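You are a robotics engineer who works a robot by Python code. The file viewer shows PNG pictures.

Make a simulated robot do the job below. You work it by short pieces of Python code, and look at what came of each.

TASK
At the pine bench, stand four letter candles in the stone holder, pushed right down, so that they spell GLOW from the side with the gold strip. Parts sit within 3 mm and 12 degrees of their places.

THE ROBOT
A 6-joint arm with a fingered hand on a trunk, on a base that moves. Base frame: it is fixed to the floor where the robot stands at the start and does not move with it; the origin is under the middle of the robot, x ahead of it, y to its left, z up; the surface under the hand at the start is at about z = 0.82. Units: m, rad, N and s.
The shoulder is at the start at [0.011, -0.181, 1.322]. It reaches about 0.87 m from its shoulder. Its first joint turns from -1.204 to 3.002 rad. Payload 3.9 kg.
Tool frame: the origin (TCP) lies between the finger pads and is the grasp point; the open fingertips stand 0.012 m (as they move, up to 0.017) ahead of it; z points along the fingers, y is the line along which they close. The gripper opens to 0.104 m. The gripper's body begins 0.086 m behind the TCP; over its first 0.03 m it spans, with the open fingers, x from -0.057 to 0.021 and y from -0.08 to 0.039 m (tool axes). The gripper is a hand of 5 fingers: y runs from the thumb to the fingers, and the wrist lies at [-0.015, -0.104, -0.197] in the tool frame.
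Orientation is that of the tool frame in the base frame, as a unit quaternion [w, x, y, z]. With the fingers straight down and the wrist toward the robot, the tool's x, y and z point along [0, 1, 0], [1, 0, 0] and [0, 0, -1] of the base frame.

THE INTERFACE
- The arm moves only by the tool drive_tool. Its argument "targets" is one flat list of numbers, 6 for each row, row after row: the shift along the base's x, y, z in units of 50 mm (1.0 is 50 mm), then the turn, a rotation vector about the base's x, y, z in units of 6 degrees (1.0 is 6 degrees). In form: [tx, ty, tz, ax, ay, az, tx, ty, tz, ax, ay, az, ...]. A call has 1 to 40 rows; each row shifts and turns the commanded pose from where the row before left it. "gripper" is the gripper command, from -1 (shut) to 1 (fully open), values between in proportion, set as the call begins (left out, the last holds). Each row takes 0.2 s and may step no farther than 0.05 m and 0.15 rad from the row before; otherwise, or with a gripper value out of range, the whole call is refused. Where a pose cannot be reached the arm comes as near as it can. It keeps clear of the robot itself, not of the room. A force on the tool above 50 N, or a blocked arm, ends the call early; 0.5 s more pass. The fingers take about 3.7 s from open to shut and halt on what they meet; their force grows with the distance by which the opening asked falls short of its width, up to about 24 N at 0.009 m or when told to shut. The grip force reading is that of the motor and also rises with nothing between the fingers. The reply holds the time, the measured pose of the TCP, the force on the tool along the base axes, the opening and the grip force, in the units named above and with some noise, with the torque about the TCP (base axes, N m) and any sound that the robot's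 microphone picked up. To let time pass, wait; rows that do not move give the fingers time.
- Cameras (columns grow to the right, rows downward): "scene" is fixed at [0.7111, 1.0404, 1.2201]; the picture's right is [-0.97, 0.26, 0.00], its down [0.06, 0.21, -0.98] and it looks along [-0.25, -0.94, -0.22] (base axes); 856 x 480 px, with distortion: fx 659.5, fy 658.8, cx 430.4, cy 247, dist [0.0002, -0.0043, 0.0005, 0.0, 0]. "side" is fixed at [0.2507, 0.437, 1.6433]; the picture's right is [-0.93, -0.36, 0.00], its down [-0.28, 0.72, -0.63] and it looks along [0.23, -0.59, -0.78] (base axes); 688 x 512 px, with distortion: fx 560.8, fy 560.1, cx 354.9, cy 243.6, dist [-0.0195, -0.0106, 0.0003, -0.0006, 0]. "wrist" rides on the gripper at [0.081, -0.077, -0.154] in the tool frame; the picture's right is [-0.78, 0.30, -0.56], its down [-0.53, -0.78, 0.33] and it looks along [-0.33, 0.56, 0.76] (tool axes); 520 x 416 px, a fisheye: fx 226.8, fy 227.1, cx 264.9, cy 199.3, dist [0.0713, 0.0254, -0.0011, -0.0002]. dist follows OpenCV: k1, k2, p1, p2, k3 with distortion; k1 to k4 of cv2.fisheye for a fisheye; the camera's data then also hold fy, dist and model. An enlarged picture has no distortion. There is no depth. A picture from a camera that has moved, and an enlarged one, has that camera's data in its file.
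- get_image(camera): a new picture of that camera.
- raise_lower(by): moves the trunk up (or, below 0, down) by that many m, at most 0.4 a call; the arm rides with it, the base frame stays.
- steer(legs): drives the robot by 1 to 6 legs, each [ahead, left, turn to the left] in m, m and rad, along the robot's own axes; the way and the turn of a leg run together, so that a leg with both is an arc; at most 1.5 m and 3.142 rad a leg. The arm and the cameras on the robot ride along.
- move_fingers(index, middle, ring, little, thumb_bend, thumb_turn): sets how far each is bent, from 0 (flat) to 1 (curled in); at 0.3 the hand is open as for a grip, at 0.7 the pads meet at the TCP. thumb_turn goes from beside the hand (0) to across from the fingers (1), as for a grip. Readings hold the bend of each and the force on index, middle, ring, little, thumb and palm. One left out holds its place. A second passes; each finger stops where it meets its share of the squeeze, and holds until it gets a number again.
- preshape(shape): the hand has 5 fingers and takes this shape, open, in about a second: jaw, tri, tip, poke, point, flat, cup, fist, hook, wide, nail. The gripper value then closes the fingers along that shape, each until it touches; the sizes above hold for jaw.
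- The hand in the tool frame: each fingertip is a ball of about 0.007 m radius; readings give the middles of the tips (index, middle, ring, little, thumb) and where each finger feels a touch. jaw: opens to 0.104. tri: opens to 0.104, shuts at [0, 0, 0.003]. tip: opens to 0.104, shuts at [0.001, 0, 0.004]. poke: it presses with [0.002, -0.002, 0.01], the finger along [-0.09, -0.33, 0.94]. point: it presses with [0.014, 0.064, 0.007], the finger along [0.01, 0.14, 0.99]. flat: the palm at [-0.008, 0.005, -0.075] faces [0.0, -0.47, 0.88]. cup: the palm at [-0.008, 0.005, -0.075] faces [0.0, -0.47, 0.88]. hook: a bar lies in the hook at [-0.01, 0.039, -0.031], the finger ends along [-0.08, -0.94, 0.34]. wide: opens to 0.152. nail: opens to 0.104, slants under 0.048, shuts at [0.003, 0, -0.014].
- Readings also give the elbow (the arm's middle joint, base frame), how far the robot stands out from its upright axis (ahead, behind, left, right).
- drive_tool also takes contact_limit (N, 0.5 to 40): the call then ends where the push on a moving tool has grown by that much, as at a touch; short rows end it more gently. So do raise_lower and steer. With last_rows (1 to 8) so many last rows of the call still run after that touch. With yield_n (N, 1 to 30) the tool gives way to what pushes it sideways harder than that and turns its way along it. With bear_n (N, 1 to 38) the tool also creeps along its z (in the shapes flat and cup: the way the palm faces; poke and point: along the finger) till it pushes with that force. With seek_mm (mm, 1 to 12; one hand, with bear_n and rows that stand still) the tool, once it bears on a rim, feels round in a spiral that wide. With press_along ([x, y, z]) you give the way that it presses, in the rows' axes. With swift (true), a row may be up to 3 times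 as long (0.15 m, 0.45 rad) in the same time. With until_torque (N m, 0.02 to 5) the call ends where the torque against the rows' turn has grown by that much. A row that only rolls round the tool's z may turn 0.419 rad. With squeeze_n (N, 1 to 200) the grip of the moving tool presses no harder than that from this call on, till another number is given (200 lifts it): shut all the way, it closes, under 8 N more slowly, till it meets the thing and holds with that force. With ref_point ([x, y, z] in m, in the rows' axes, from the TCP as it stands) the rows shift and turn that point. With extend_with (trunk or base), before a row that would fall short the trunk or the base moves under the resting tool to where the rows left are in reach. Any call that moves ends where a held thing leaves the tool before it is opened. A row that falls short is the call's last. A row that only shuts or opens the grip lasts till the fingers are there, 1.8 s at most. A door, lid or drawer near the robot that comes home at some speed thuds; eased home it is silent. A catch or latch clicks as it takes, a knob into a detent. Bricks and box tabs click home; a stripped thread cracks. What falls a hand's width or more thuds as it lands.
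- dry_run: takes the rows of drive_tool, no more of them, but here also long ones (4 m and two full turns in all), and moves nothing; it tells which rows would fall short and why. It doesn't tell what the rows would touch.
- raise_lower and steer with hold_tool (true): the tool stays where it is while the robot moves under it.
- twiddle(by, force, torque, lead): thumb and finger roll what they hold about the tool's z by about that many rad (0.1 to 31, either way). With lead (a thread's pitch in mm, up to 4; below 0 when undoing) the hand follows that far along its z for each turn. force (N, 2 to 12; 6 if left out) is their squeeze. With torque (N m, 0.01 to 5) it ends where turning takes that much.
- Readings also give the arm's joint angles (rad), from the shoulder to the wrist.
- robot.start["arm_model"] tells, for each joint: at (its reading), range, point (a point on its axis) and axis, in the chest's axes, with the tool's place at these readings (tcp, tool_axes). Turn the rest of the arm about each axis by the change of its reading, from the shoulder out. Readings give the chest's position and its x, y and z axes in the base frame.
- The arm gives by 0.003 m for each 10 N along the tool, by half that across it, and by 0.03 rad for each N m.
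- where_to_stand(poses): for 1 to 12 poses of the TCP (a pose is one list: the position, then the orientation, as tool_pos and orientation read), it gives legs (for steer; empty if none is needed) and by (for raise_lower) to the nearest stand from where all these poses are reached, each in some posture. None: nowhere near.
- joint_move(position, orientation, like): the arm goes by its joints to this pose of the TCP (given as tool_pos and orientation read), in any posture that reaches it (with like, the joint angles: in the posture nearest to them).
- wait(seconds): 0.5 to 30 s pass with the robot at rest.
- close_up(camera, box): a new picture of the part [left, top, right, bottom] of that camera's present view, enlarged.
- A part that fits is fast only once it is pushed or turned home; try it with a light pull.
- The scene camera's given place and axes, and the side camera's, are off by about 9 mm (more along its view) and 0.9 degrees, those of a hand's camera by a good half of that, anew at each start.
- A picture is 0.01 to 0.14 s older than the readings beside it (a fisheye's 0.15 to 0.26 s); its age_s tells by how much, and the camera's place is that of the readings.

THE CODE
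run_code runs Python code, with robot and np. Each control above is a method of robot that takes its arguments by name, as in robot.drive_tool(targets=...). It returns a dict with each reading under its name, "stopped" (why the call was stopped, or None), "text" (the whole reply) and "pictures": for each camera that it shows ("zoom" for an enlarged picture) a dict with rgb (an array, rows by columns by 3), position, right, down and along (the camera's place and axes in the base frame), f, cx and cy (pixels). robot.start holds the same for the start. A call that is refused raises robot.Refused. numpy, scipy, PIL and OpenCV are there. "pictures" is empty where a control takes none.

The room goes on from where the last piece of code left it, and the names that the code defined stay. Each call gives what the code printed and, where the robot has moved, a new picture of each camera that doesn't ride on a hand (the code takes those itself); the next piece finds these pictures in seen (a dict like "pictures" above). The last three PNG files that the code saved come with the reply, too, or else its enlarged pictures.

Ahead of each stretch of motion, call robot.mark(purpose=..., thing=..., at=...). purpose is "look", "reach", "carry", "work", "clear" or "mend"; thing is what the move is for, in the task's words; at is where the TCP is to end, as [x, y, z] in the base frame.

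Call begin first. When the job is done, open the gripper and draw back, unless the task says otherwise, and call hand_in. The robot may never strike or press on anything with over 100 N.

Request:
begin()

```text
The code runs in /workdir/runs/start0.
t: 0.0
tool_pos: [0.4626, -0.2108, 1.0771]
orientation: [-0.001, 0.707, 0.707, 0.0]
contact_force: [-0.8, 0.5, -0.8]
ft_torque: [0.0, -0.02, -0.02]
grip_width: 0.1034
grip_force: 0.0
shape: jaw
bend: [0.3, 0.3, 0.3, 0.3, 0.3, 0.97]
finger forces: [0.1, 0.0, 0.0, 0.0, 0.1, 0.0]
fingertips: [[0.0061, 0.0584, 0.003], [-0.0108, 0.0586, 0.0034], [-0.0281, 0.0585, 0.0001], [-0.0428, 0.0569, -0.0188], [0.0001, -0.0582, 0.0018]]
joint angles: [0.438, 0.508, 0.0, 2.077, -2.634, 1.803, -2.899]
elbow: [0.16, -0.3413, 1.0733]
trunk travel left (down, up): [-0.424, 0.033]
robot x, y, heading: [0.0015, 0.0033, -0.002]
stands out: [0.539, 0.284, 0.284, 0.416]
chest position: [-0.0268, -0.0031, 1.3203]
chest axes: [[1.0, 0.0, -0.0044], [0.0, 1.0, 0.0028], [0.0044, -0.0028, 1.0]]
at 0 s; pictures: scene, side
```

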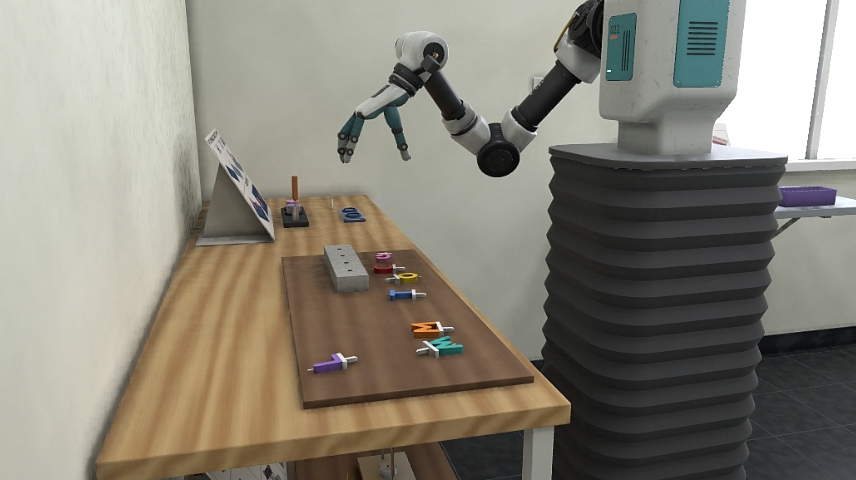

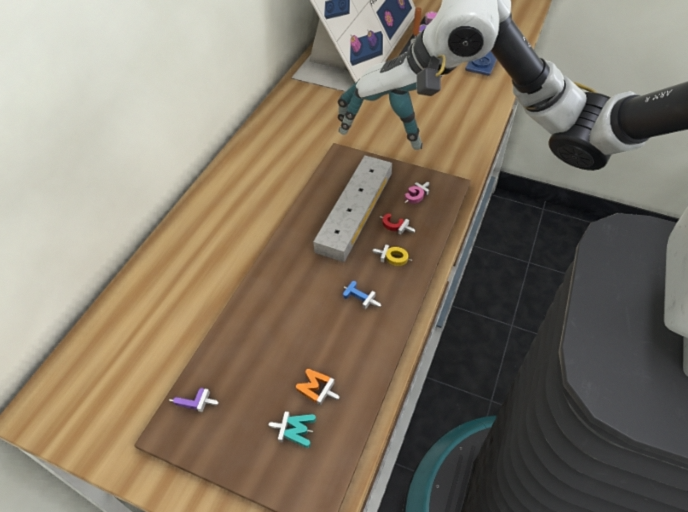

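```python
import json
from PIL import Image
s=robot.start
print({k:v for k,v in s.items() if k not in('pictures','text')})
for k,p in s['pictures'].items(): print(k,{a:b for a,b in p.items() if a!='rgb'})
z1=robot.close_up(camera='side',box=[300,140,450,270])
z2=robot.close_up(camera='side',box=[150,345,370,465])
w=robot.get_image(camera='wrist')
for r in (z1,z2,w):
    for k,p in r['pictures'].items(): print(k,p['rgb'].shape,{a:b for a,b in p.items() if a!='rgb'})
Image.fromarray(z1['pictures']['zoom']['rgb']).save('a.png')
Image.fromarray(z2['pictures']['zoom']['rgb']).save('b.png')
Image.fromarray(w['pictures']['wrist']['rgb']).resize((1040,832),Image.LANCZOS).save('c.png')
```

```text
{'stopped': None, 't': 0.0, 'tool_pos': [0.4626, -0.2108, 1.0771], 'orientation': [-0.001, 0.707, 0.707, 0.0], 'contact_force': [-0.8, 0.5, -0.8], 'ft_torque': [0.0, -0.02, -0.02], 'grip_width': 0.1034, 'grip_force': 0.0, 'shape': 'jaw', 'bend': [0.3, 0.3, 0.3, 0.3, 0.3, 0.97], 'finger forces': [0.1, 0.0, 0.0, 0.0, 0.1, 0.0], 'fingertips': [[0.0061, 0.0584, 0.003], [-0.0108, 0.0586, 0.0034], [-0.0281, 0.0585, 0.0001], [-0.0428, 0.0569, -0.0188], [0.0001, -0.0582, 0.0018]], 'joint angles': [0.438, 0.508, 0.0, 2.077, -2.634, 1.803, -2.899], 'elbow': [0.16, -0.3413, 1.0733], 'trunk travel left (down, up)': [-0.424, 0.033], 'robot x, y, heading': [0.0015, 0.0033, -0.002], 'stands out': [0.539, 0.284, 0.284, 0.416], 'chest position': [-0.0268, -0.0031, 1.3203], 'chest axes': [[1.0, 0.0, -0.0044], [0.0, 1.0, 0.0028], [0.0044, -0.0028, 1.0]], 'arm_model': {'at': [0.43755, 0.50737, 0.0, 2.07607, -2.63318, 1.80293, -2.89882], 'range': [[-1.15192, 2.96706], [-0.40143, 2.56563], [0.0, 0.0], [0.03491, 2.51327], [-2.86234, 2.86234], [-2.00713, 2.00713], [-3.00197, 3.00197]], 'point': [[0.039, -0.1079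, 0.0014], [0.039, -0.1776, 0.0016], [0.0758, -0.2261, -0.0769], [0.1888, -0.3391, -0.2472], [0.271, -0.3289, -0.1886], [0.3855, -0.2201, -0.0425], [0.4188, -0.2203, -0.0863]], 'axis': [[0.0, -1.0, 0.0028], [-0.9054, -0.0012, -0.4245], [0.0, 0.0, 0.0], [-0.2063, -0.8728, 0.4424], [0.6127, 0.2373, 0.7538], [-0.1913, 0.97, -0.1499], [0.6052, -0.0037, -0.796]], 'slides': [False, False, False, False, False, False, False], 'tcp': [0.4908, -0.206, -0.2394], 'tool_axes': [[0.0001, 1.0, -0.0045], [1.0, -0.0001, 0.0043], [0.0043, -0.0045, -1.0]]}}
scene {'position': array([0.7111, 1.0404, 1.2201]), 'right': array([-0.9665,  0.2567,  0.    ]), 'down': array([ 0.0559,  0.2106, -0.976 ]), 'along': array([-0.2505, -0.9433, -0.2179]), 'f': 659.5, 'cx': 430.4, 'cy': 247.0, 'fy': 658.8, 'dist': array([ 0.0002, -0.0043,  0.0005,  0.    ,  0.    ]), 'model': 'radial', 'age_s': 0.076}
wrist {'position': array([ 0.3869, -0.1305,  1.232 ]), 'right': array([ 0.2973, -0.7766,  0.5554]), 'down': array([-0.7768, -0.535 , -0.3322]), 'along': array([ 0.5552, -0.3327, -0.7624]), 'f': 226.8, 'cx': 264.9, 'cy': 199.3, 'fy': 227.1, 'dist': array([ 0.0713,  0.0254, -0.0011, -0.0002]), 'model': 'fisheye', 'age_s': 0.206}
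side {'position': array([0.2507, 0.437 , 1.6433]), 'right': array([-0.9324, -0.3615,  0.    ]), 'down': array([-0.2811,  0.7249, -0.6289]), 'along': array([ 0.2274, -0.5864, -0.7775]), 'f': 560.8, 'cx': 354.9, 'cy': 243.6, 'fy': 560.1, 'dist': array([-0.0195, -0.0106,  0.0003, -0.0006,  0.    ]), 'model': 'radial', 'age_s': 0.066}
zoom (510, 688, 3) {'position': array([0.2507, 0.437 , 1.6433]), 'right': array([-0.9324, -0.3615,  0.    ]), 'down': array([-0.2811,  0.7249, -0.6289]), 'along': array([ 0.2274, -0.5864, -0.7775]), 'f': 2193.5, 'cx': 265.0, 'cy': 406.2, 'age_s': 0.066}
zoom (510, 688, 3) {'position': array([0.2507, 0.437 , 1.6433]), 'right': array([-0.9324, -0.3615,  0.    ]), 'down': array([-0.2811,  0.7249, -0.6289]), 'along': array([ 0.2274, -0.5864, -0.7775]), 'f': 1743.8, 'cx': 640.6, 'cy': -249.8, 'age_s': 0.066}
wrist (416, 520, 3) {'position': array([ 0.3869, -0.1305,  1.232 ]), 'right': array([ 0.2973, -0.7766,  0.5554]), 'down': array([-0.7768, -0.535 , -0.3322]), 'along': array([ 0.5552, -0.3327, -0.7624]), 'f': 226.8, 'cx': 264.9, 'cy': 199.3, 'fy': 227.1, 'dist': array([ 0.0713,  0.0254, -0.0011, -0.0002]), 'model': 'fisheye', 'age_s': 0.206}
at 0 s; pictures: a.png, b.png, c.png
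```

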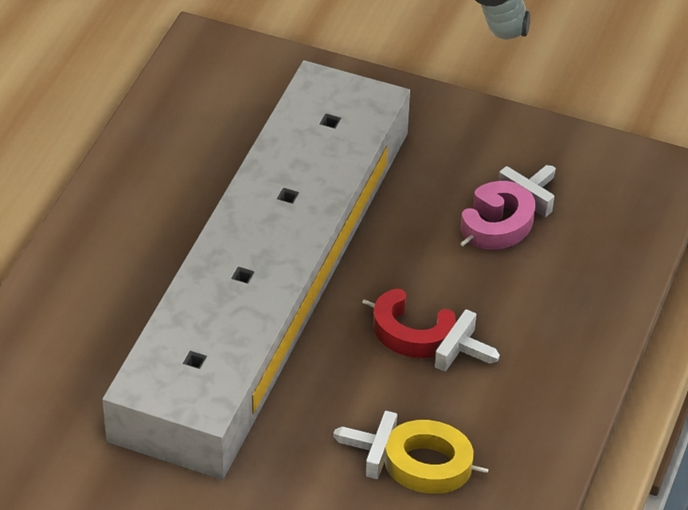

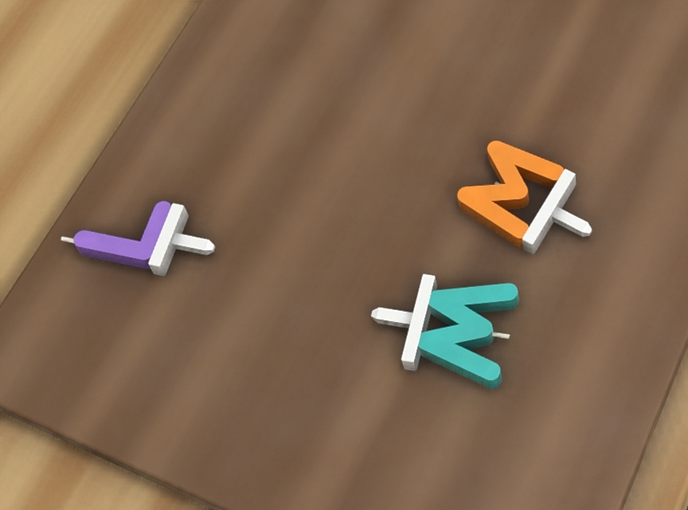

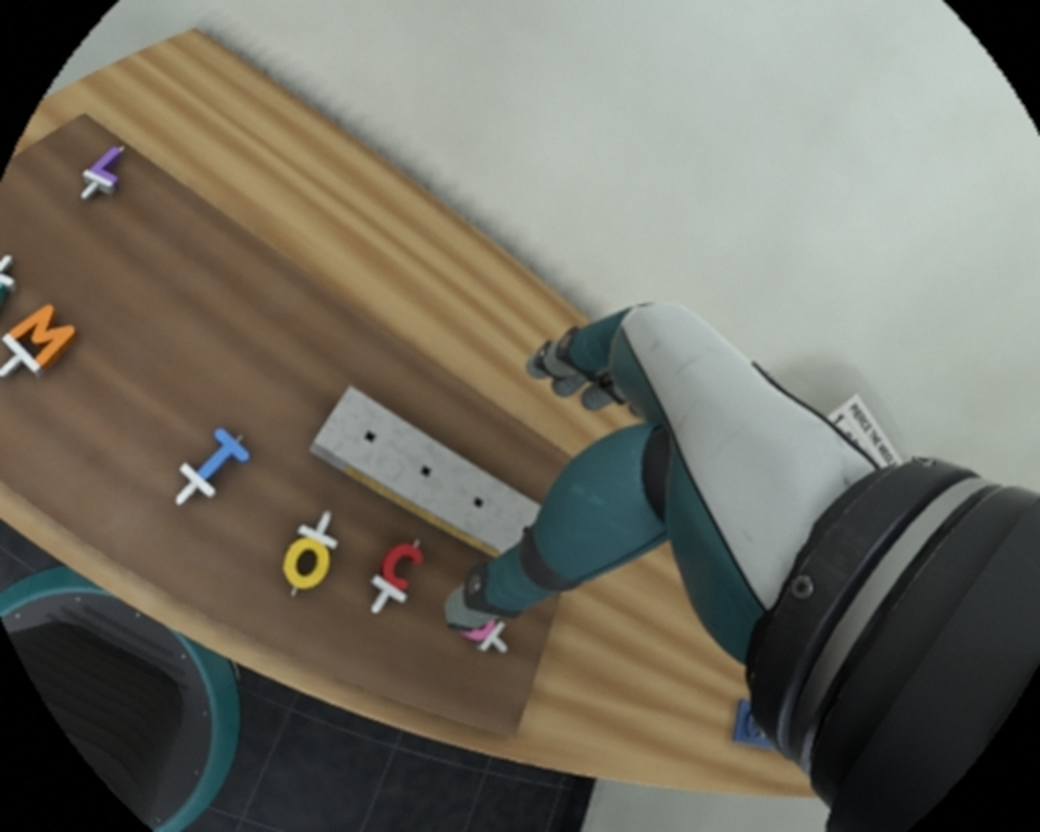

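```python
import cv2
def zoom(cam,cx,cy,w):
    H,W=(512,688) if cam=='side' else ((480,856) if cam=='scene' else (416,520))
    h=w*H/W
    r=robot.close_up(camera=cam,box=[cx-w/2,cy-h/2,cx+w/2,cy+h/2])
    return r['pictures']['zoom']
def save(p,name,sc=1):
    a=p['rgb'] if isinstance(p,dict) else p
    im=Image.fromarray(a)
    if sc!=1: im=im.resize((int(im.width*sc),int(im.height*sc)),Image.LANCZOS)
    im.save(name)
Z={}
Z['G']=zoom('side',417,193,60);Z['O']=zoom('side',393,255,60);Z['L']=zoom('side',194,401,70);Z['W']=zoom('side',293,429,70)
for k in Z: print(k,Z[k]['rgb'].shape,Z[k]['f'],Z[k]['cx'],Z[k]['cy'])
def grid(ps,n=2):
    h=max(p['rgb'].shape[0] for p in ps);w=max(p['rgb'].shape[1] for p in ps)
    out=np.zeros((h*((len(ps)+n-1)//n),w*n,3),np.uint8)
    for i,p in enumerate(ps):
        a=p['rgb'];out[(i//n)*h:(i//n)*h+a.shape[0],(i%n)*w:(i%n)*w+a.shape[1]]=a
    return out
save(grid([Z[k] for k in 'GLOW']),'a.png')
S={}
S['G']=zoom('scene',387,263,70);S['O']=zoom('scene',403,277,70);S['L']=zoom('scene',333,363,80);S['W']=zoom('scene',440,347,80)
for k in S: print(k,S[k]['rgb'].shape,S[k]['f'],S[k]['cx'],S[k]['cy'])
save(grid([S[k] for k in 'GLOW']),'b.png')
S['H']=zoom('scene',355,268,110);Z['H']=zoom('side',353,208,150)
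save(grid([S['H'],Z['H']]),'c.png')
print(S['H']['rgb'].shape,Z['H']['rgb'].shape)
```

```text
G (510, 688, 3) 6379.6 -363.6 831.5
O (510, 688, 3) 6391.8 -90.7 124.6
L (510, 688, 3) 5426.8 1905.9 -1275.0
W (510, 688, 3) 5444.4 946.1 -1551.4
G (479, 856, 3) 8061.8 958.3 43.7
O (479, 856, 3) 8044.7 762.4 -127.0
L (479, 856, 3) 7057.8 1470.3 -1002.9
W (479, 856, 3) 7044.8 325.2 -829.4
(479, 856, 3) (510, 688, 3)
at 0 s; pictures: a.png, b.png, c.png
```

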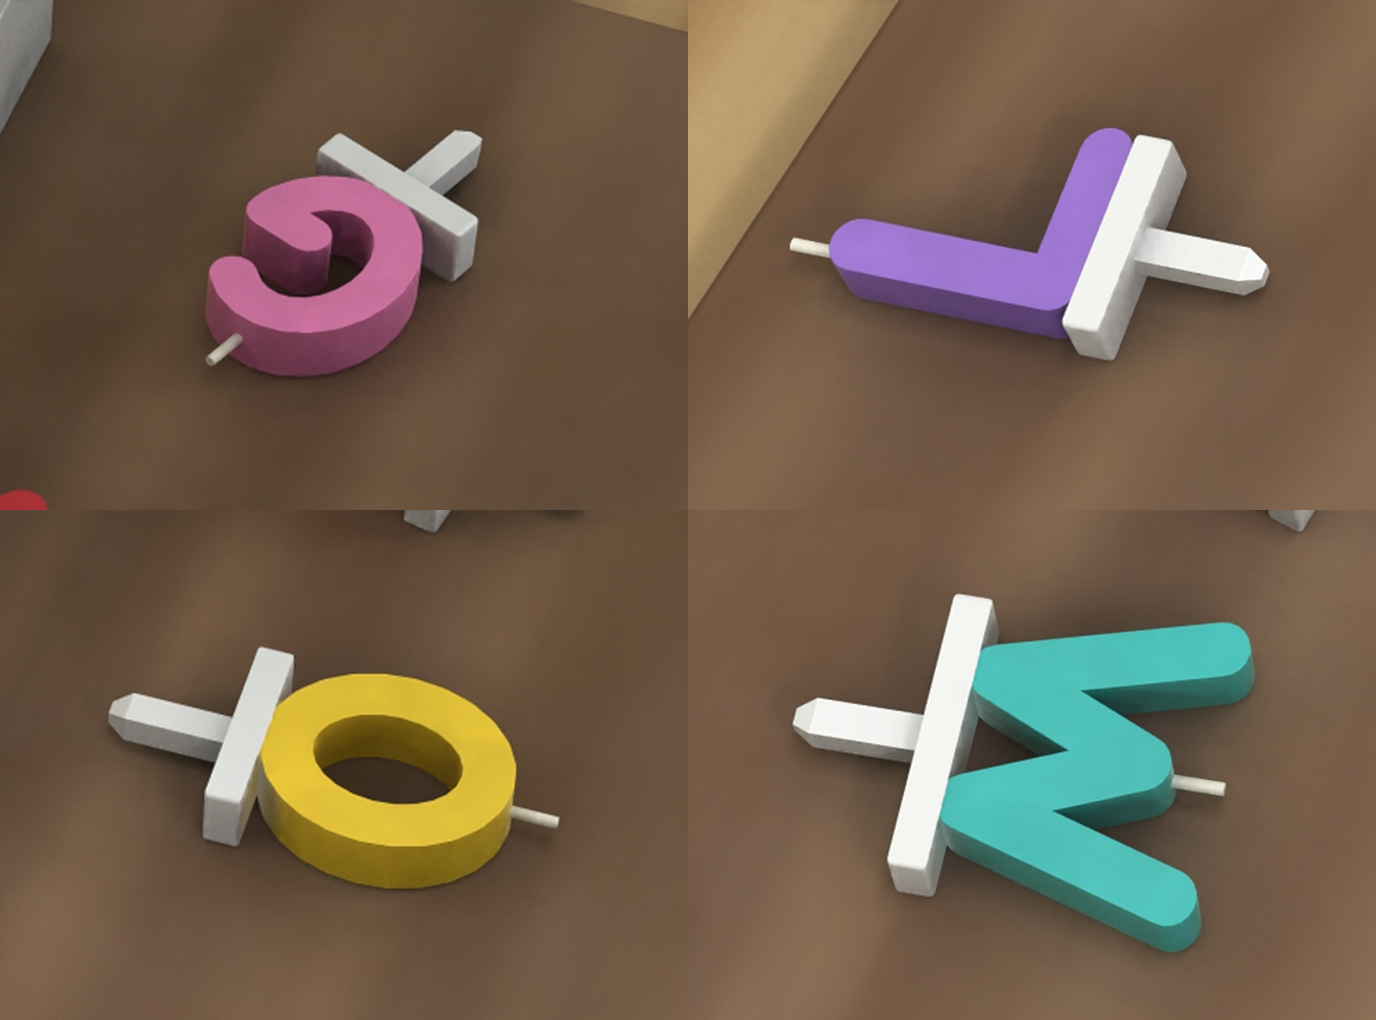

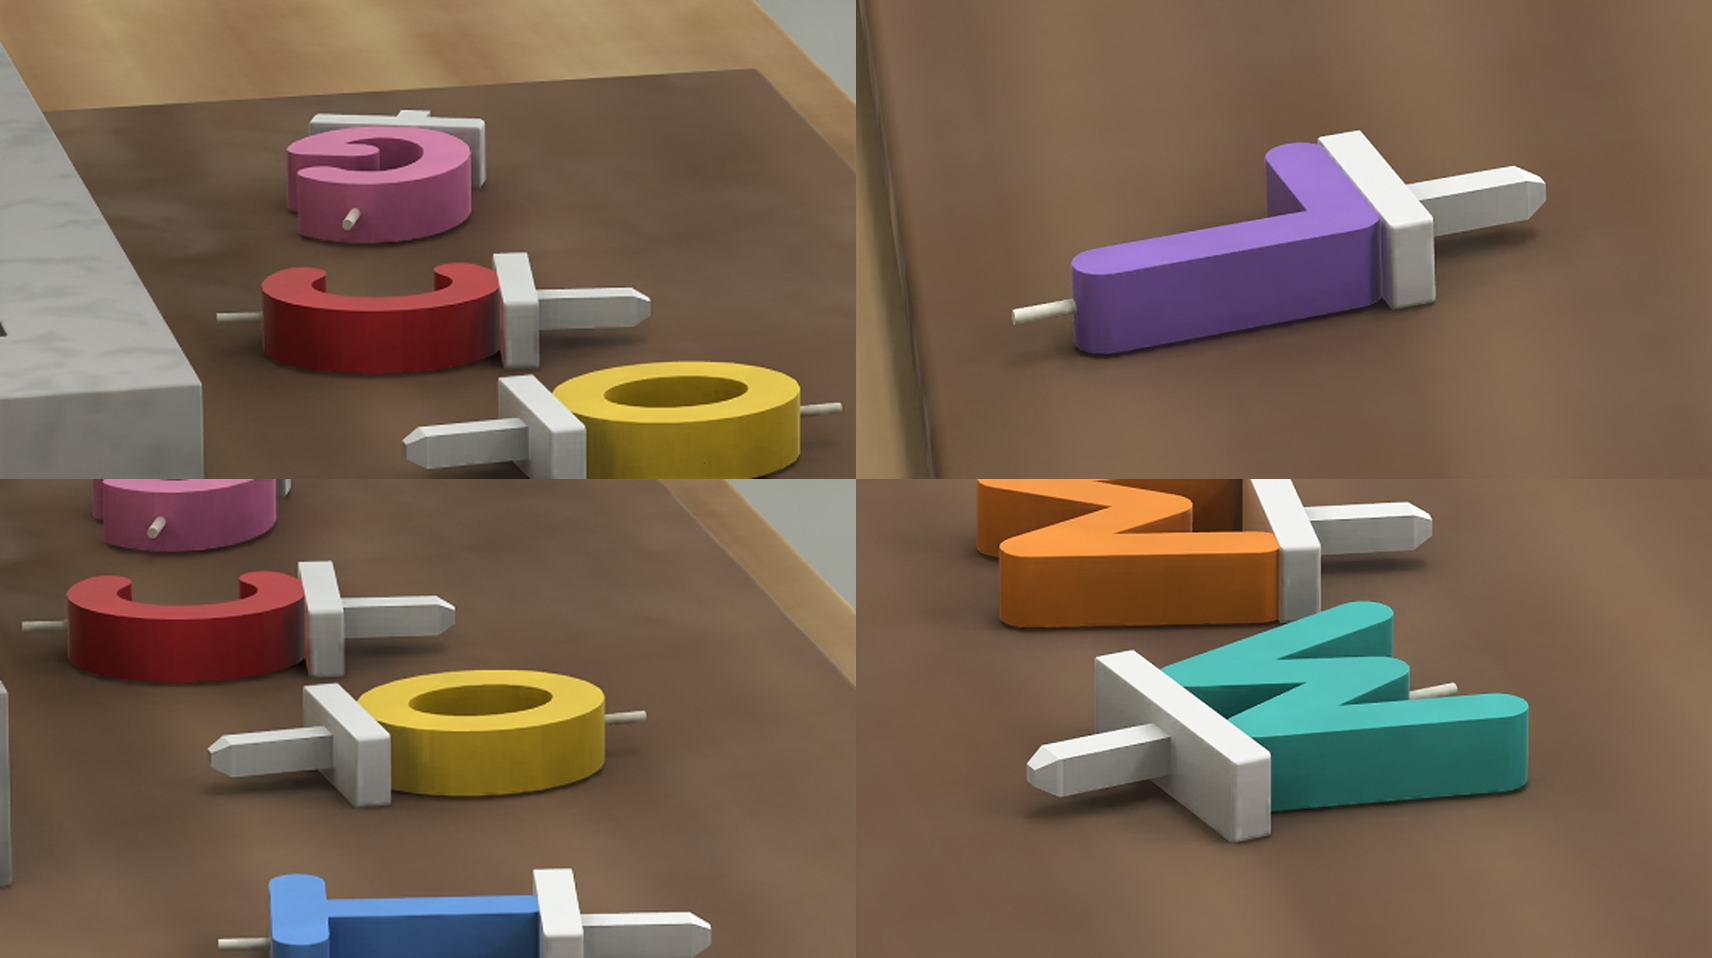

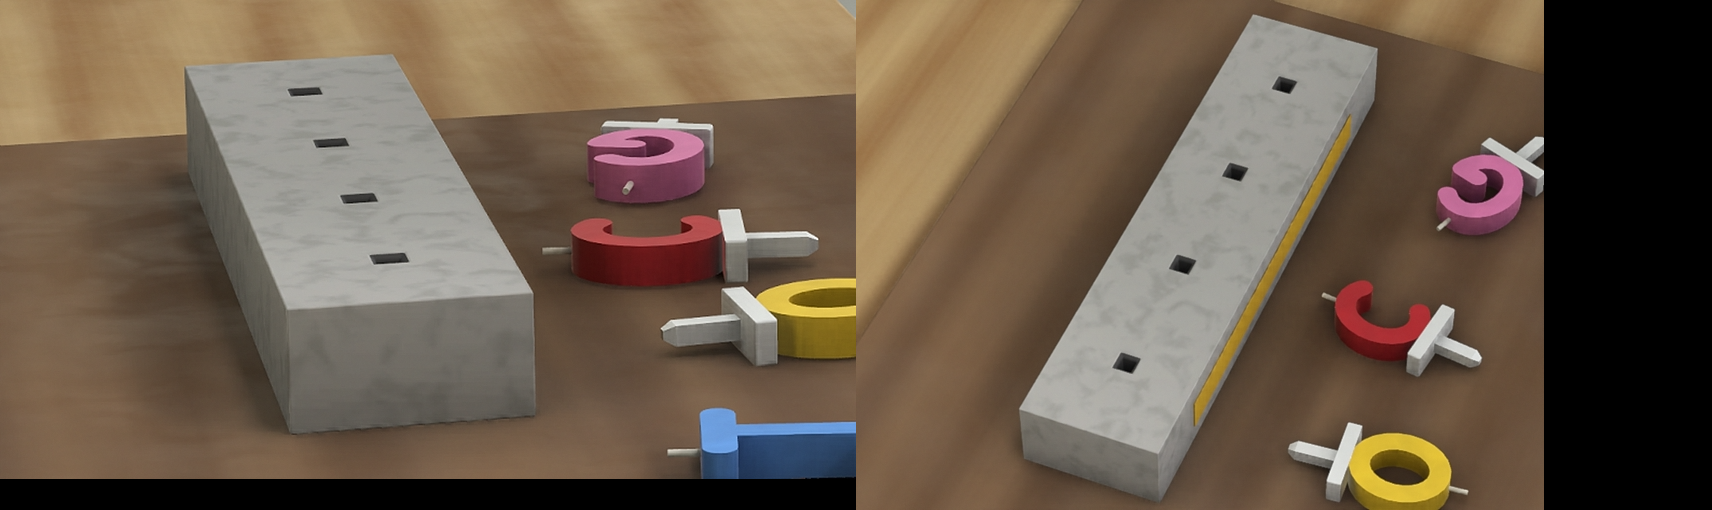

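```python
S['F']=zoom('scene',375,135,130);Z['F']=zoom('side',380,115,120)
save(grid([S['F'],Z['F']]),'a.png')
Wz={}
Wz['H']=zoom('wrist',205,230,130);Wz['O']=zoom('wrist',175,280,100);Wz['L']=zoom('wrist',52,86,80);Wz['G']=zoom('wrist',245,315,90)
save(grid([Wz[k] for k in 'HOLG']),'b.png',1.5)
for k in Wz: print(k,Wz[k]['rgb'].shape,{a:b for a,b in Wz[k].items() if a!='rgb'})
```

```text
H (520, 520, 3) {'position': array([ 0.3869, -0.1305,  1.232 ]), 'right': array([ 0.2973, -0.7766,  0.5554]), 'down': array([-0.7768, -0.535 , -0.3322]), 'along': array([ 0.5552, -0.3327, -0.7624]), 'f': 808.9, 'cx': 500.9, 'cy': 135.4, 'age_s': 0.206}
O (520, 520, 3) {'position': array([ 0.3869, -0.1305,  1.232 ]), 'right': array([ 0.2973, -0.7766,  0.5554]), 'down': array([-0.7768, -0.535 , -0.3322]), 'along': array([ 0.5552, -0.3327, -0.7624]), 'f': 925.9, 'cx': 685.6, 'cy': -120.0, 'age_s': 0.206}
L (520, 520, 3) {'position': array([ 0.3869, -0.1305,  1.232 ]), 'right': array([ 0.2973, -0.7766,  0.5554]), 'down': array([-0.7768, -0.535 , -0.3322]), 'along': array([ 0.5552, -0.3327, -0.7624]), 'f': 304.3, 'cx': 652.4, 'cy': 652.4, 'age_s': 0.206}
G (520, 520, 3) {'position': array([ 0.3869, -0.1305,  1.232 ]), 'right': array([ 0.2973, -0.7766,  0.5554]), 'down': array([-0.7768, -0.535 , -0.3322]), 'along': array([ 0.5552, -0.3327, -0.7624]), 'f': 1140.4, 'cx': 376.8, 'cy': -387.2, 'age_s': 0.206}
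at 0 s; pictures: a.png, b.png
```

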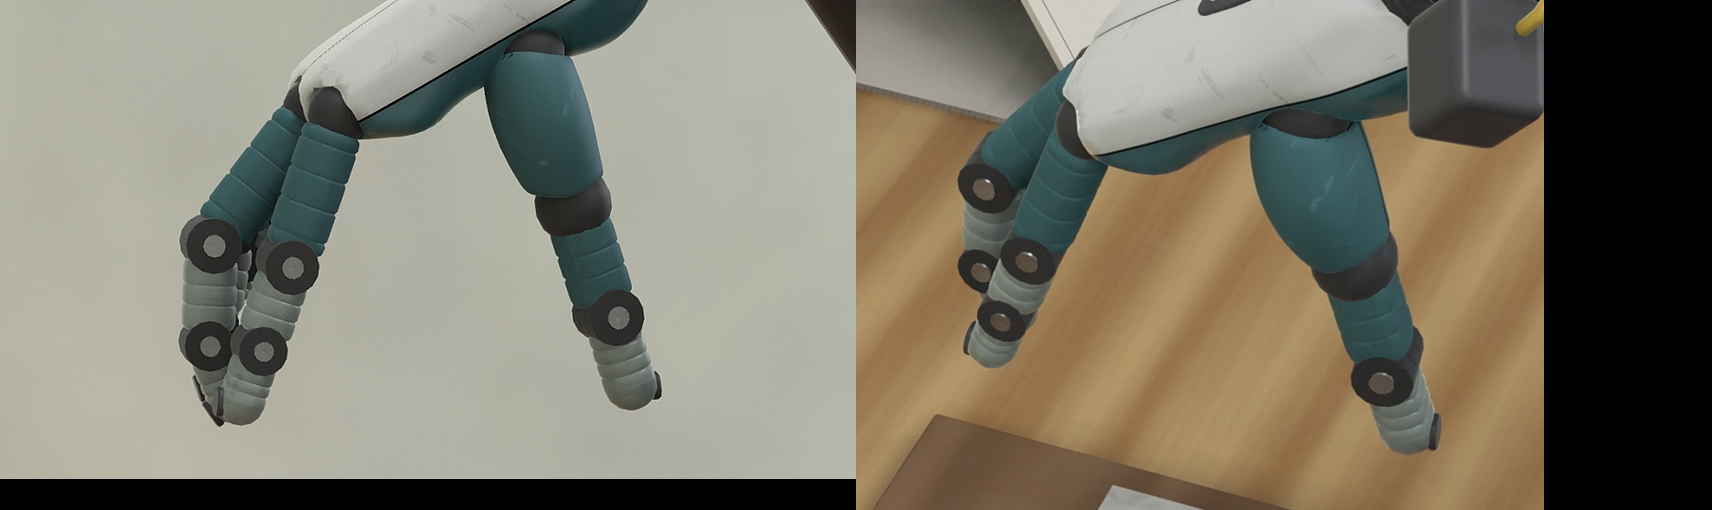

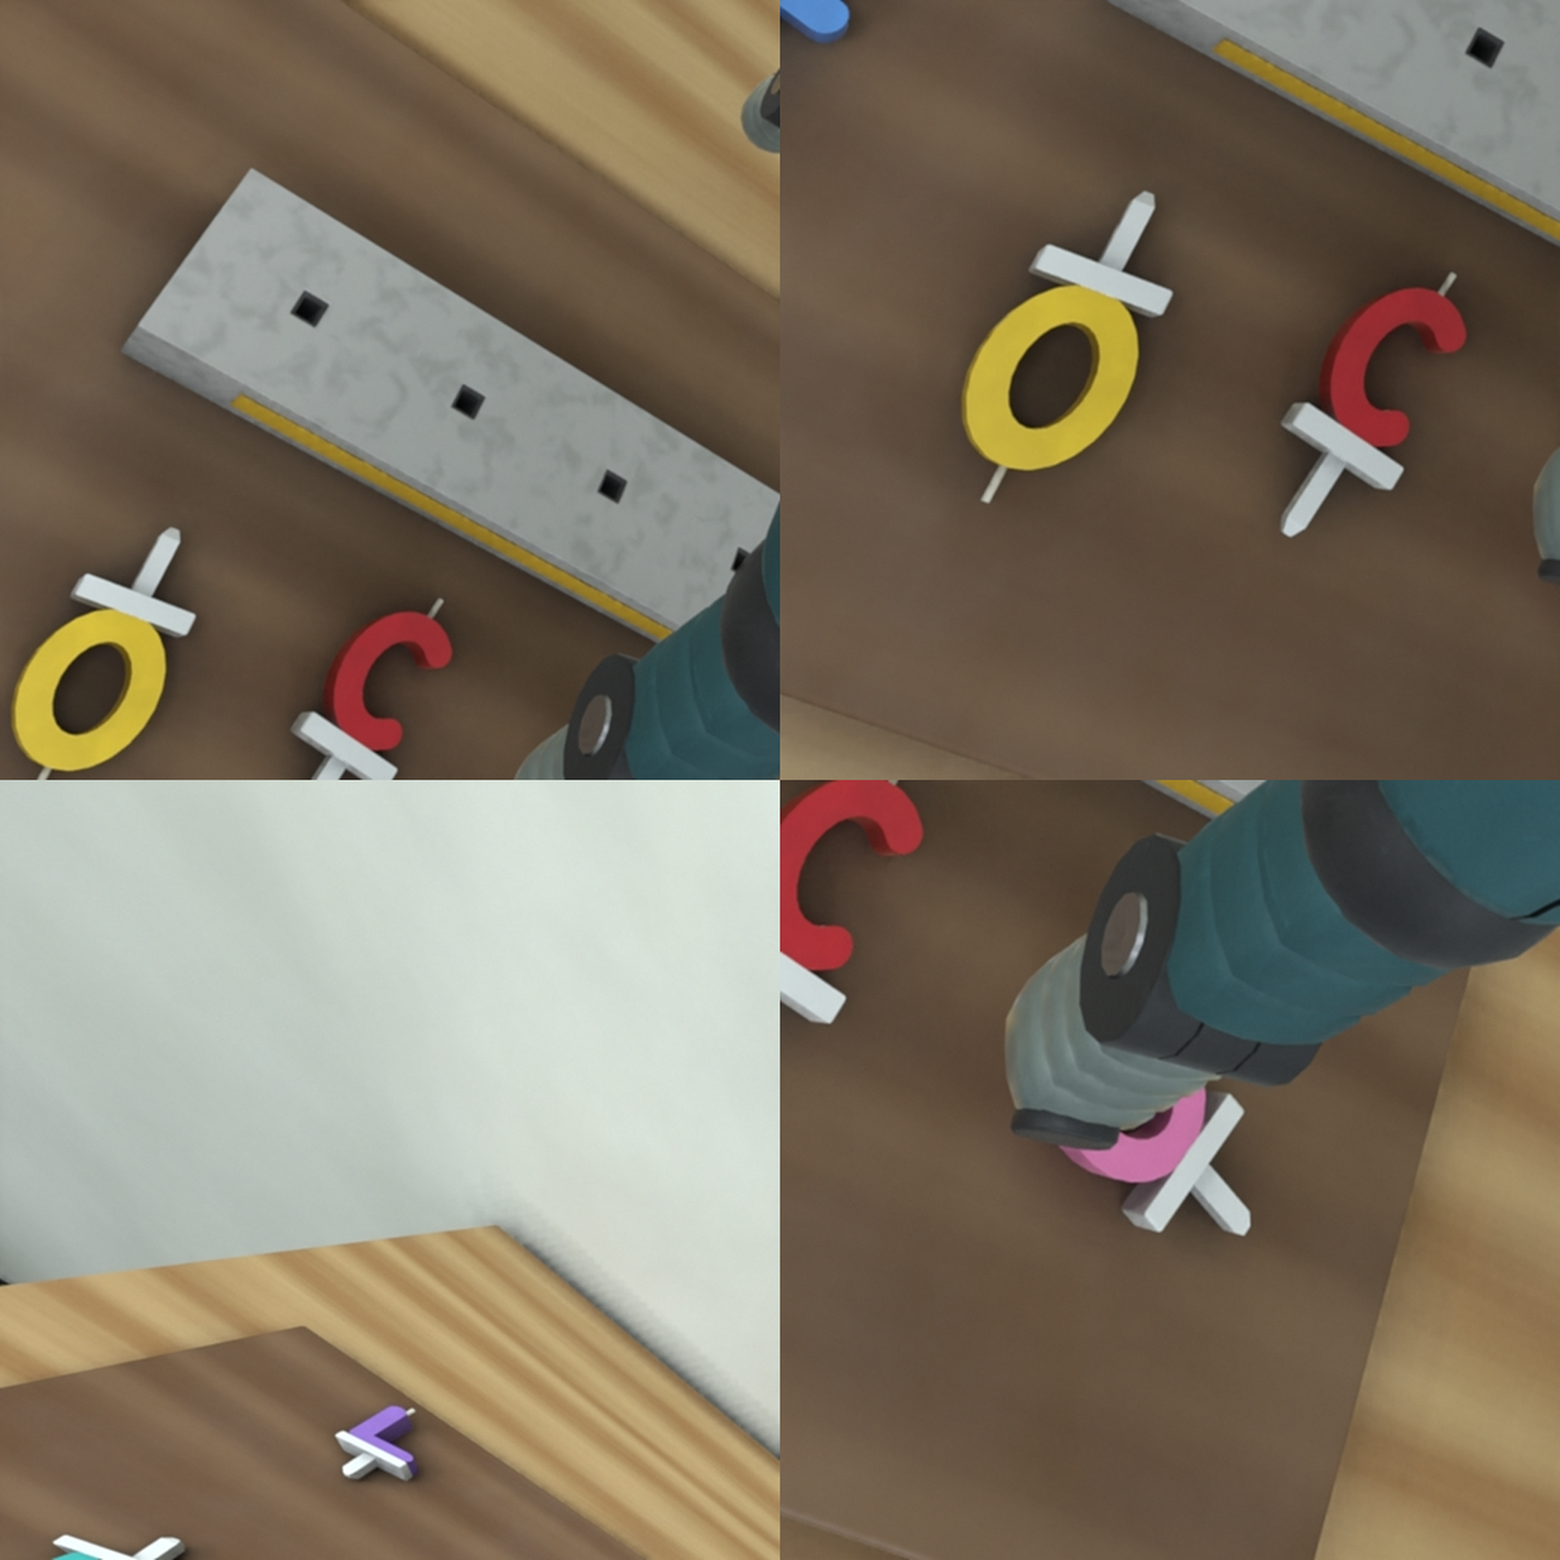

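```python
from scipy.spatial.transform import Rotation as Rot
from scipy.optimize import least_squares
np.set_printoptions(precision=4,suppress=True,linewidth=160)
def Rq(q): return Rot.from_quat([q[1],q[2],q[3],q[0]]).as_matrix()
def qR(R):
    q=Rot.from_matrix(R).as_quat(); return [float(q[3]),float(q[0]),float(q[1]),float(q[2])]
def rv(v): return Rot.from_rotvec(v).as_matrix()
CAL={'scene':np.zeros(6),'side':np.zeros(6),'wrist':np.zeros(6)}
for d,c in((S,'scene'),(Z,'side'),(Wz,'wrist')):
    for p in d.values(): p['cam']=c
def campose(p,cal=None):
    c=(cal or CAL)[p['cam']]
    R=np.array([p['right'],p['down'],p['along']]).T
    U,_,V=np.linalg.svd(R);R=U@V
    return np.array(p['position'])+R@c[:3],R@rv(c[3:])
def proj(p,X,cal=None):
    o,R=campose(p,cal);Y=(np.array(X)-o)@R
    return np.stack([p['f']*Y[...,0]/Y[...,2]+p['cx'],p['f']*Y[...,1]/Y[...,2]+p['cy']],-1)
def ray(p,uv):
    o,R=campose(p);d=R@np.array([(uv[0]-p['cx'])/p['f'],(uv[1]-p['cy'])/p['f'],1]);return o,d/np.linalg.norm(d)
def onz(p,uv,z):
    o,d=ray(p,uv);return o+d*(z-o[2])/d[2]
def tri(obs):
    A=np.zeros((3,3));b=np.zeros(3)
    for p,uv in obs:
        o,d=ray(p,uv);M=np.eye(3)-np.outer(d,d);A+=M;b+=M@o
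    X=np.linalg.solve(A,b)
    return X,[round(float(np.linalg.norm(np.cross(X-ray(p,uv)[0],ray(p,uv)[1])))*1000,2) for p,uv in obs]
k=1/1.5
OB={
'h1':[(Z['H'],(270.5,363.5)),(S['H'],(389.5,258.5)),(Wz['H'],(309.5*k,308.5*k))],
'h2':[(Z['H'],(327,264.5)),(S['H'],(359,198)),(Wz['H'],(468*k,401.5*k))],
'h3':[(Z['H'],(379,172)),(S['H'],(331,143)),(Wz['H'],(612.5*k,486*k))],
'h4':[(Z['H'],(428.5,85)),(S['H'],(305,91.5))],
'A':[(Z['H'],(163.5,408.5)),(S['H'],(287,309)),(Wz['H'],(251.5*k,168.5*k))],
'B':[(Z['H'],(302.5,453)),(S['H'],(532,293)),(Wz['H'],(139*k,327*k))],
'C':[(Z['H'],(397,15)),(S['H'],(185,67))],
'D':[(Z['H'],(521,48)),(S['H'],(393,54.5))],
'A0':[(Z['H'],(168,458)),(S['H'],(290,433))],
'B0':[(Z['H'],(304,502)),(S['H'],(536,414)),(Wz['H'],(122*k,351*k))],
'Ow':[(Z['O'],(558,312)),(S['O'],(645,236)),(Wz['O'],(206*k,500*k))],
'Op':[(Z['O'],(110,208)),(S['O'],(210,275)),(Wz['O'],(368*k,193*k))],
'Cw':[(Z['H'],(466,295)),(S['G'],(217,317)),(Wz['O'],(672*k,274*k))],
'Cp':[(Z['H'],(624,360)),(S['G'],(650,306)),(Wz['O'],(507*k,533*k))],
'Lw':[(Z['L'],(103,244)),(S['L'],(158,317)),(Wz['L'],(413*k,630*k))],
'Lp':[(Z['L'],(579,275)),(S['L'],(688,186))],
'Ww':[(Z['W'],(536,279)),(S['W'],(599,209))],
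'Wp':[(Z['W'],(107,211)),(S['W'],(174,293))],
'Gw':[(Z['G'],(210,361)),(S['G'],(347,223))],
'Gp':[(Z['G'],(473,137)),(Wz['G'],(466*k,450*k))],
}
R0=Rq(s['orientation']);p0=np.array(s['tool_pos']);ft=np.array(s['fingertips'])
ANCH=[(S['F'],(243,403),p0+R0@ft[0]),(S['F'],(630,385),p0+R0@ft[4]),(Z['F'],(136,344),p0+R0@ft[0]),(Z['F'],(550,427),p0+R0@ft[4])]
for n,o in OB.items(): print(n,*tri(o))
for p,uv,X in ANCH: print(uv,proj(p,X),X)
PL=[['h1','h2','h3','h4','A','B','C','D'],['A0','B0'],['Op','Cp','Lp','Wp','Gp'],['Ow','Cw','Lw','Ww','Gw']]
def BA():
    names=list(OB);X0=np.array([tri(OB[n])[0] for n in names])
    def un(x): return {'scene':x[:6],'side':x[6:12],'wrist':x[12:18]},dict(zip(names,x[18:].reshape(-1,3)))
    def res(x):
        cal,P=un(x);r=[]
        for c,f in(('scene',1),('side',1),('wrist',.55)):
            r+=list(cal[c]/(f*np.array([.005,.005,.009,.009,.009,.009])))
        for n in names:
            for p,uv in OB[n]:
                d=np.linalg.norm(P[n]-p['position'])
                r+=list((proj(p,P[n],cal)-uv)/max(.0003*p['f']/d,.8))
        for p,uv,X in ANCH:
            d=np.linalg.norm(X-p['position']);r+=list((proj(p,X,cal)-uv)/(.001*p['f']/d))
        for g in PL:
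            z=np.array([P[n][2] for n in g]);r+=list((z-z.mean())/.0003)
        return np.array(r)
    o=least_squares(res,np.r_[CAL['scene'],CAL['side'],CAL['wrist'],X0.ravel()],loss='soft_l1',x_scale=.001)
    cal,P=un(o.x);CAL.update(cal);print('cost',o.cost,cal);return P
P=BA()
for n,o in OB.items(): print(n,P[n],tri(o)[1])
for p,uv,X in ANCH: print(uv,proj(p,X),X)
```

```text
h1 [ 0.5267 -0.1617  0.8903] [19.11, 26.08, 8.96]
h2 [ 0.5254 -0.2156  0.8925] [19.27, 27.19, 9.27]
h3 [ 0.5243 -0.269   0.8944] [19.36, 28.2, 9.71]
h4 [ 0.5278 -0.3191  0.8999] [24.43, 24.43]
A [ 0.5565 -0.1272  0.888 ] [18.39, 25.97, 9.57]
B [ 0.4985 -0.1262  0.8896] [19.42, 24.96, 8.15]
C [ 0.5562 -0.3557  0.8999] [24.92, 24.92]
D [ 0.4984 -0.3537  0.9013] [24.72, 24.72]
A0 [ 0.5598 -0.1177  0.865 ] [21.85, 21.85]
B0 [ 0.4984 -0.1257  0.86  ] [19.92, 24.6, 7.5]
Ow [ 0.3893 -0.1661  0.8706] [22.11, 22.82, 4.25]
Op [ 0.4598 -0.1623  0.8684] [21.26, 24.89, 6.74]
Cw [ 0.4746 -0.2391  0.8713] [20.52, 26.5, 7.63]
Cp [ 0.405  -0.2278  0.8733] [21.84, 24.28, 4.45]
Lw [0.6433 0.2069 0.8531] [15.28, 20.91, 8.9]
Lp [0.574  0.1927 0.8643] [17.64, 17.64]
Ww [0.4268 0.1807 0.8672] [17.89, 17.89]
Wp [0.4899 0.1942 0.866 ] [17.88, 17.88]
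Gw [ 0.446  -0.2841  0.8767] [24.07, 24.07]
Gp [ 0.4107 -0.3789  0.8297] [4.67, 4.67]
(243, 403) [322.5748 526.3586] [ 0.521  -0.2047  1.074 ]
(630, 385) [709.0988 507.8047] [ 0.4044 -0.2107  1.0754]
(136, 344) [128.7106 324.7219] [ 0.521  -0.2047  1.074 ]
(550, 427) [538.1682 408.4699] [ 0.4044 -0.2107  1.0754]
cost 13.871117269129257 {'scene': array([ 0.0049,  0.0026, -0.0015, -0.026 ,  0.0144,  0.0003]), 'side': array([-0.0011, -0.0012,  0.0065,  0.006 , -0.0024,  0.0022]), 'wrist': array([ 0.0047,  0.0024, -0.0035, -0.0035,  0.001 ,  0.0006])}
h1 [ 0.5252 -0.1712  0.8653] [0.06, 0.01, 0.06]
h2 [ 0.524  -0.229   0.8654] [0.18, 0.08, 0.12]
h3 [ 0.5229 -0.2867  0.8653] [0.07, 0.07, 0.11]
h4 [ 0.5217 -0.3445  0.8653] [0.02, 0.02]
A [ 0.5556 -0.1345  0.8653] [0.09, 0.07, 0.08]
B [ 0.4963 -0.1335  0.8651] [0.09, 0.14, 0.23]
C [ 0.5505 -0.3822  0.8652] [0.02, 0.02]
D [ 0.4913 -0.3814  0.8653] [0.16, 0.16]
A0 [ 0.5558 -0.1345  0.8342] [0.14, 0.14]
B0 [ 0.4963 -0.1333  0.8343] [0.09, 0.13, 0.22]
Ow [ 0.3831 -0.1775  0.8399] [0.07, 0.1, 0.14]
Op [ 0.4565 -0.1729  0.8401] [0.71, 0.44, 0.39]
Cw [ 0.4715 -0.2556  0.84  ] [0.21, 0.1, 0.23]
Cp [ 0.3989 -0.2447  0.84  ] [0.21, 0.18, 0.1]
Lw [0.643  0.2077 0.8399] [0.35, 0.06, 0.3]
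Lp [0.5717 0.1854 0.84  ] [0.01, 0.01]
Ww [0.4221 0.1737 0.84  ] [0.03, 0.03]
Wp [0.4864 0.1873 0.8401] [0.16, 0.16]
Gw [ 0.4381 -0.3096  0.84  ] [0.14, 0.14]
Gp [ 0.411  -0.3783  0.8401] [0.15, 0.15]
(243, 403) [241.359 402.808] [ 0.521  -0.2047  1.074 ]
(630, 385) [629.8835 384.9399] [ 0.4044 -0.2107  1.0754]
(136, 344) [138.1568 344.005 ] [ 0.521  -0.2047  1.074 ]
(550, 427) [550.6784 427.0973] [ 0.4044 -0.2107  1.0754]
at 0 s; pictures: none, as the robot has not moved
```

```python
print('Lbase',tri([(Z['L'],(377,318)),(S['L'],(533,222))]),tri([(Z['L'],(423,359)),(S['L'],(580,300))]))
print('Lcorner',tri([(Z['L'],(350,253)),(S['L'],(449,210))]))
print('Wnotch',tri([(Z['W'],(366,301)),(S['W'],(446,245))]),tri([(Z['W'],(396,181)),(S['W'],(422,180))]))
def rect(p,o,ex,ey,half=.045,res=.000125):
    n=int(2*half/res);a=(np.arange(n)-n/2)*res
    X=o+a[None,:,None]*ex+(-a)[:,None,None]*ey
    uv=proj(p,X).astype(np.float32)
    im=cv2.remap(p['rgb'],uv[...,0],uv[...,1],cv2.INTER_CUBIC)
    ov=im.copy()
    for t in np.arange(-40,41,10):
        i=int(round(n/2+t*.001/res))
        cv2.line(ov,(i,0),(i,n),(255,255,255) if t else (255,0,0),1);cv2.line(ov,(0,i),(n,i),(255,255,255) if t else (255,0,0),1)
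        cv2.putText(ov,str(t),(i+2,14),0,.45,(255,255,0));cv2.putText(ov,str(-t),(2,i-2),0,.45,(255,255,0))
    return {'rgb':cv2.addWeighted(im,.45,ov,.55,0)}
ez=np.array([0,0,1.])
out=[];CF={}
for c in 'GLOW':
    u=P[c+'w']-P[c+'p'];u[2]=0;print(c,np.linalg.norm(u));u/=np.linalg.norm(u)
    if c=='L':
        u=onz(Z['L'],(175,219),.8465)-onz(Z['L'],(350,253),.8465);u/=np.linalg.norm(u)
    r=np.cross(u,ez);o=P[c+'p']+u*.035;o[2]=.8465
    CF[c]=(o,r,u);print(np.degrees(np.arctan2(u[1],u[0])))
    out.append(rect(Z[c],o,r,u))
save(grid(out),'a.png')
Z['h1']=zoom('side',338,231,30);S['h1']=zoom('scene',350,270,30)
save(grid([Z['h1'],S['h1']]),'b.png')
```

```text
Lbase (array([0.5948, 0.2043, 0.8456]), [0.01, 0.01]) (array([0.5893, 0.2043, 0.8343]), [0.25, 0.25])
Lcorner (array([0.6045, 0.1965, 0.8451]), [0.07, 0.07])
Wnotch (array([0.4458, 0.1851, 0.8411]), [1.91, 1.91]) (array([0.4465, 0.1693, 0.8452]), [0.06, 0.06])
G 0.07377905239118637
68.46160674253808
L 0.0746188438529462
9.982065624607369
O 0.07354008997912699
-176.4352693659205
W 0.0657807160464848
-168.00629683973747
at 0 s; pictures: a.png, b.png
```

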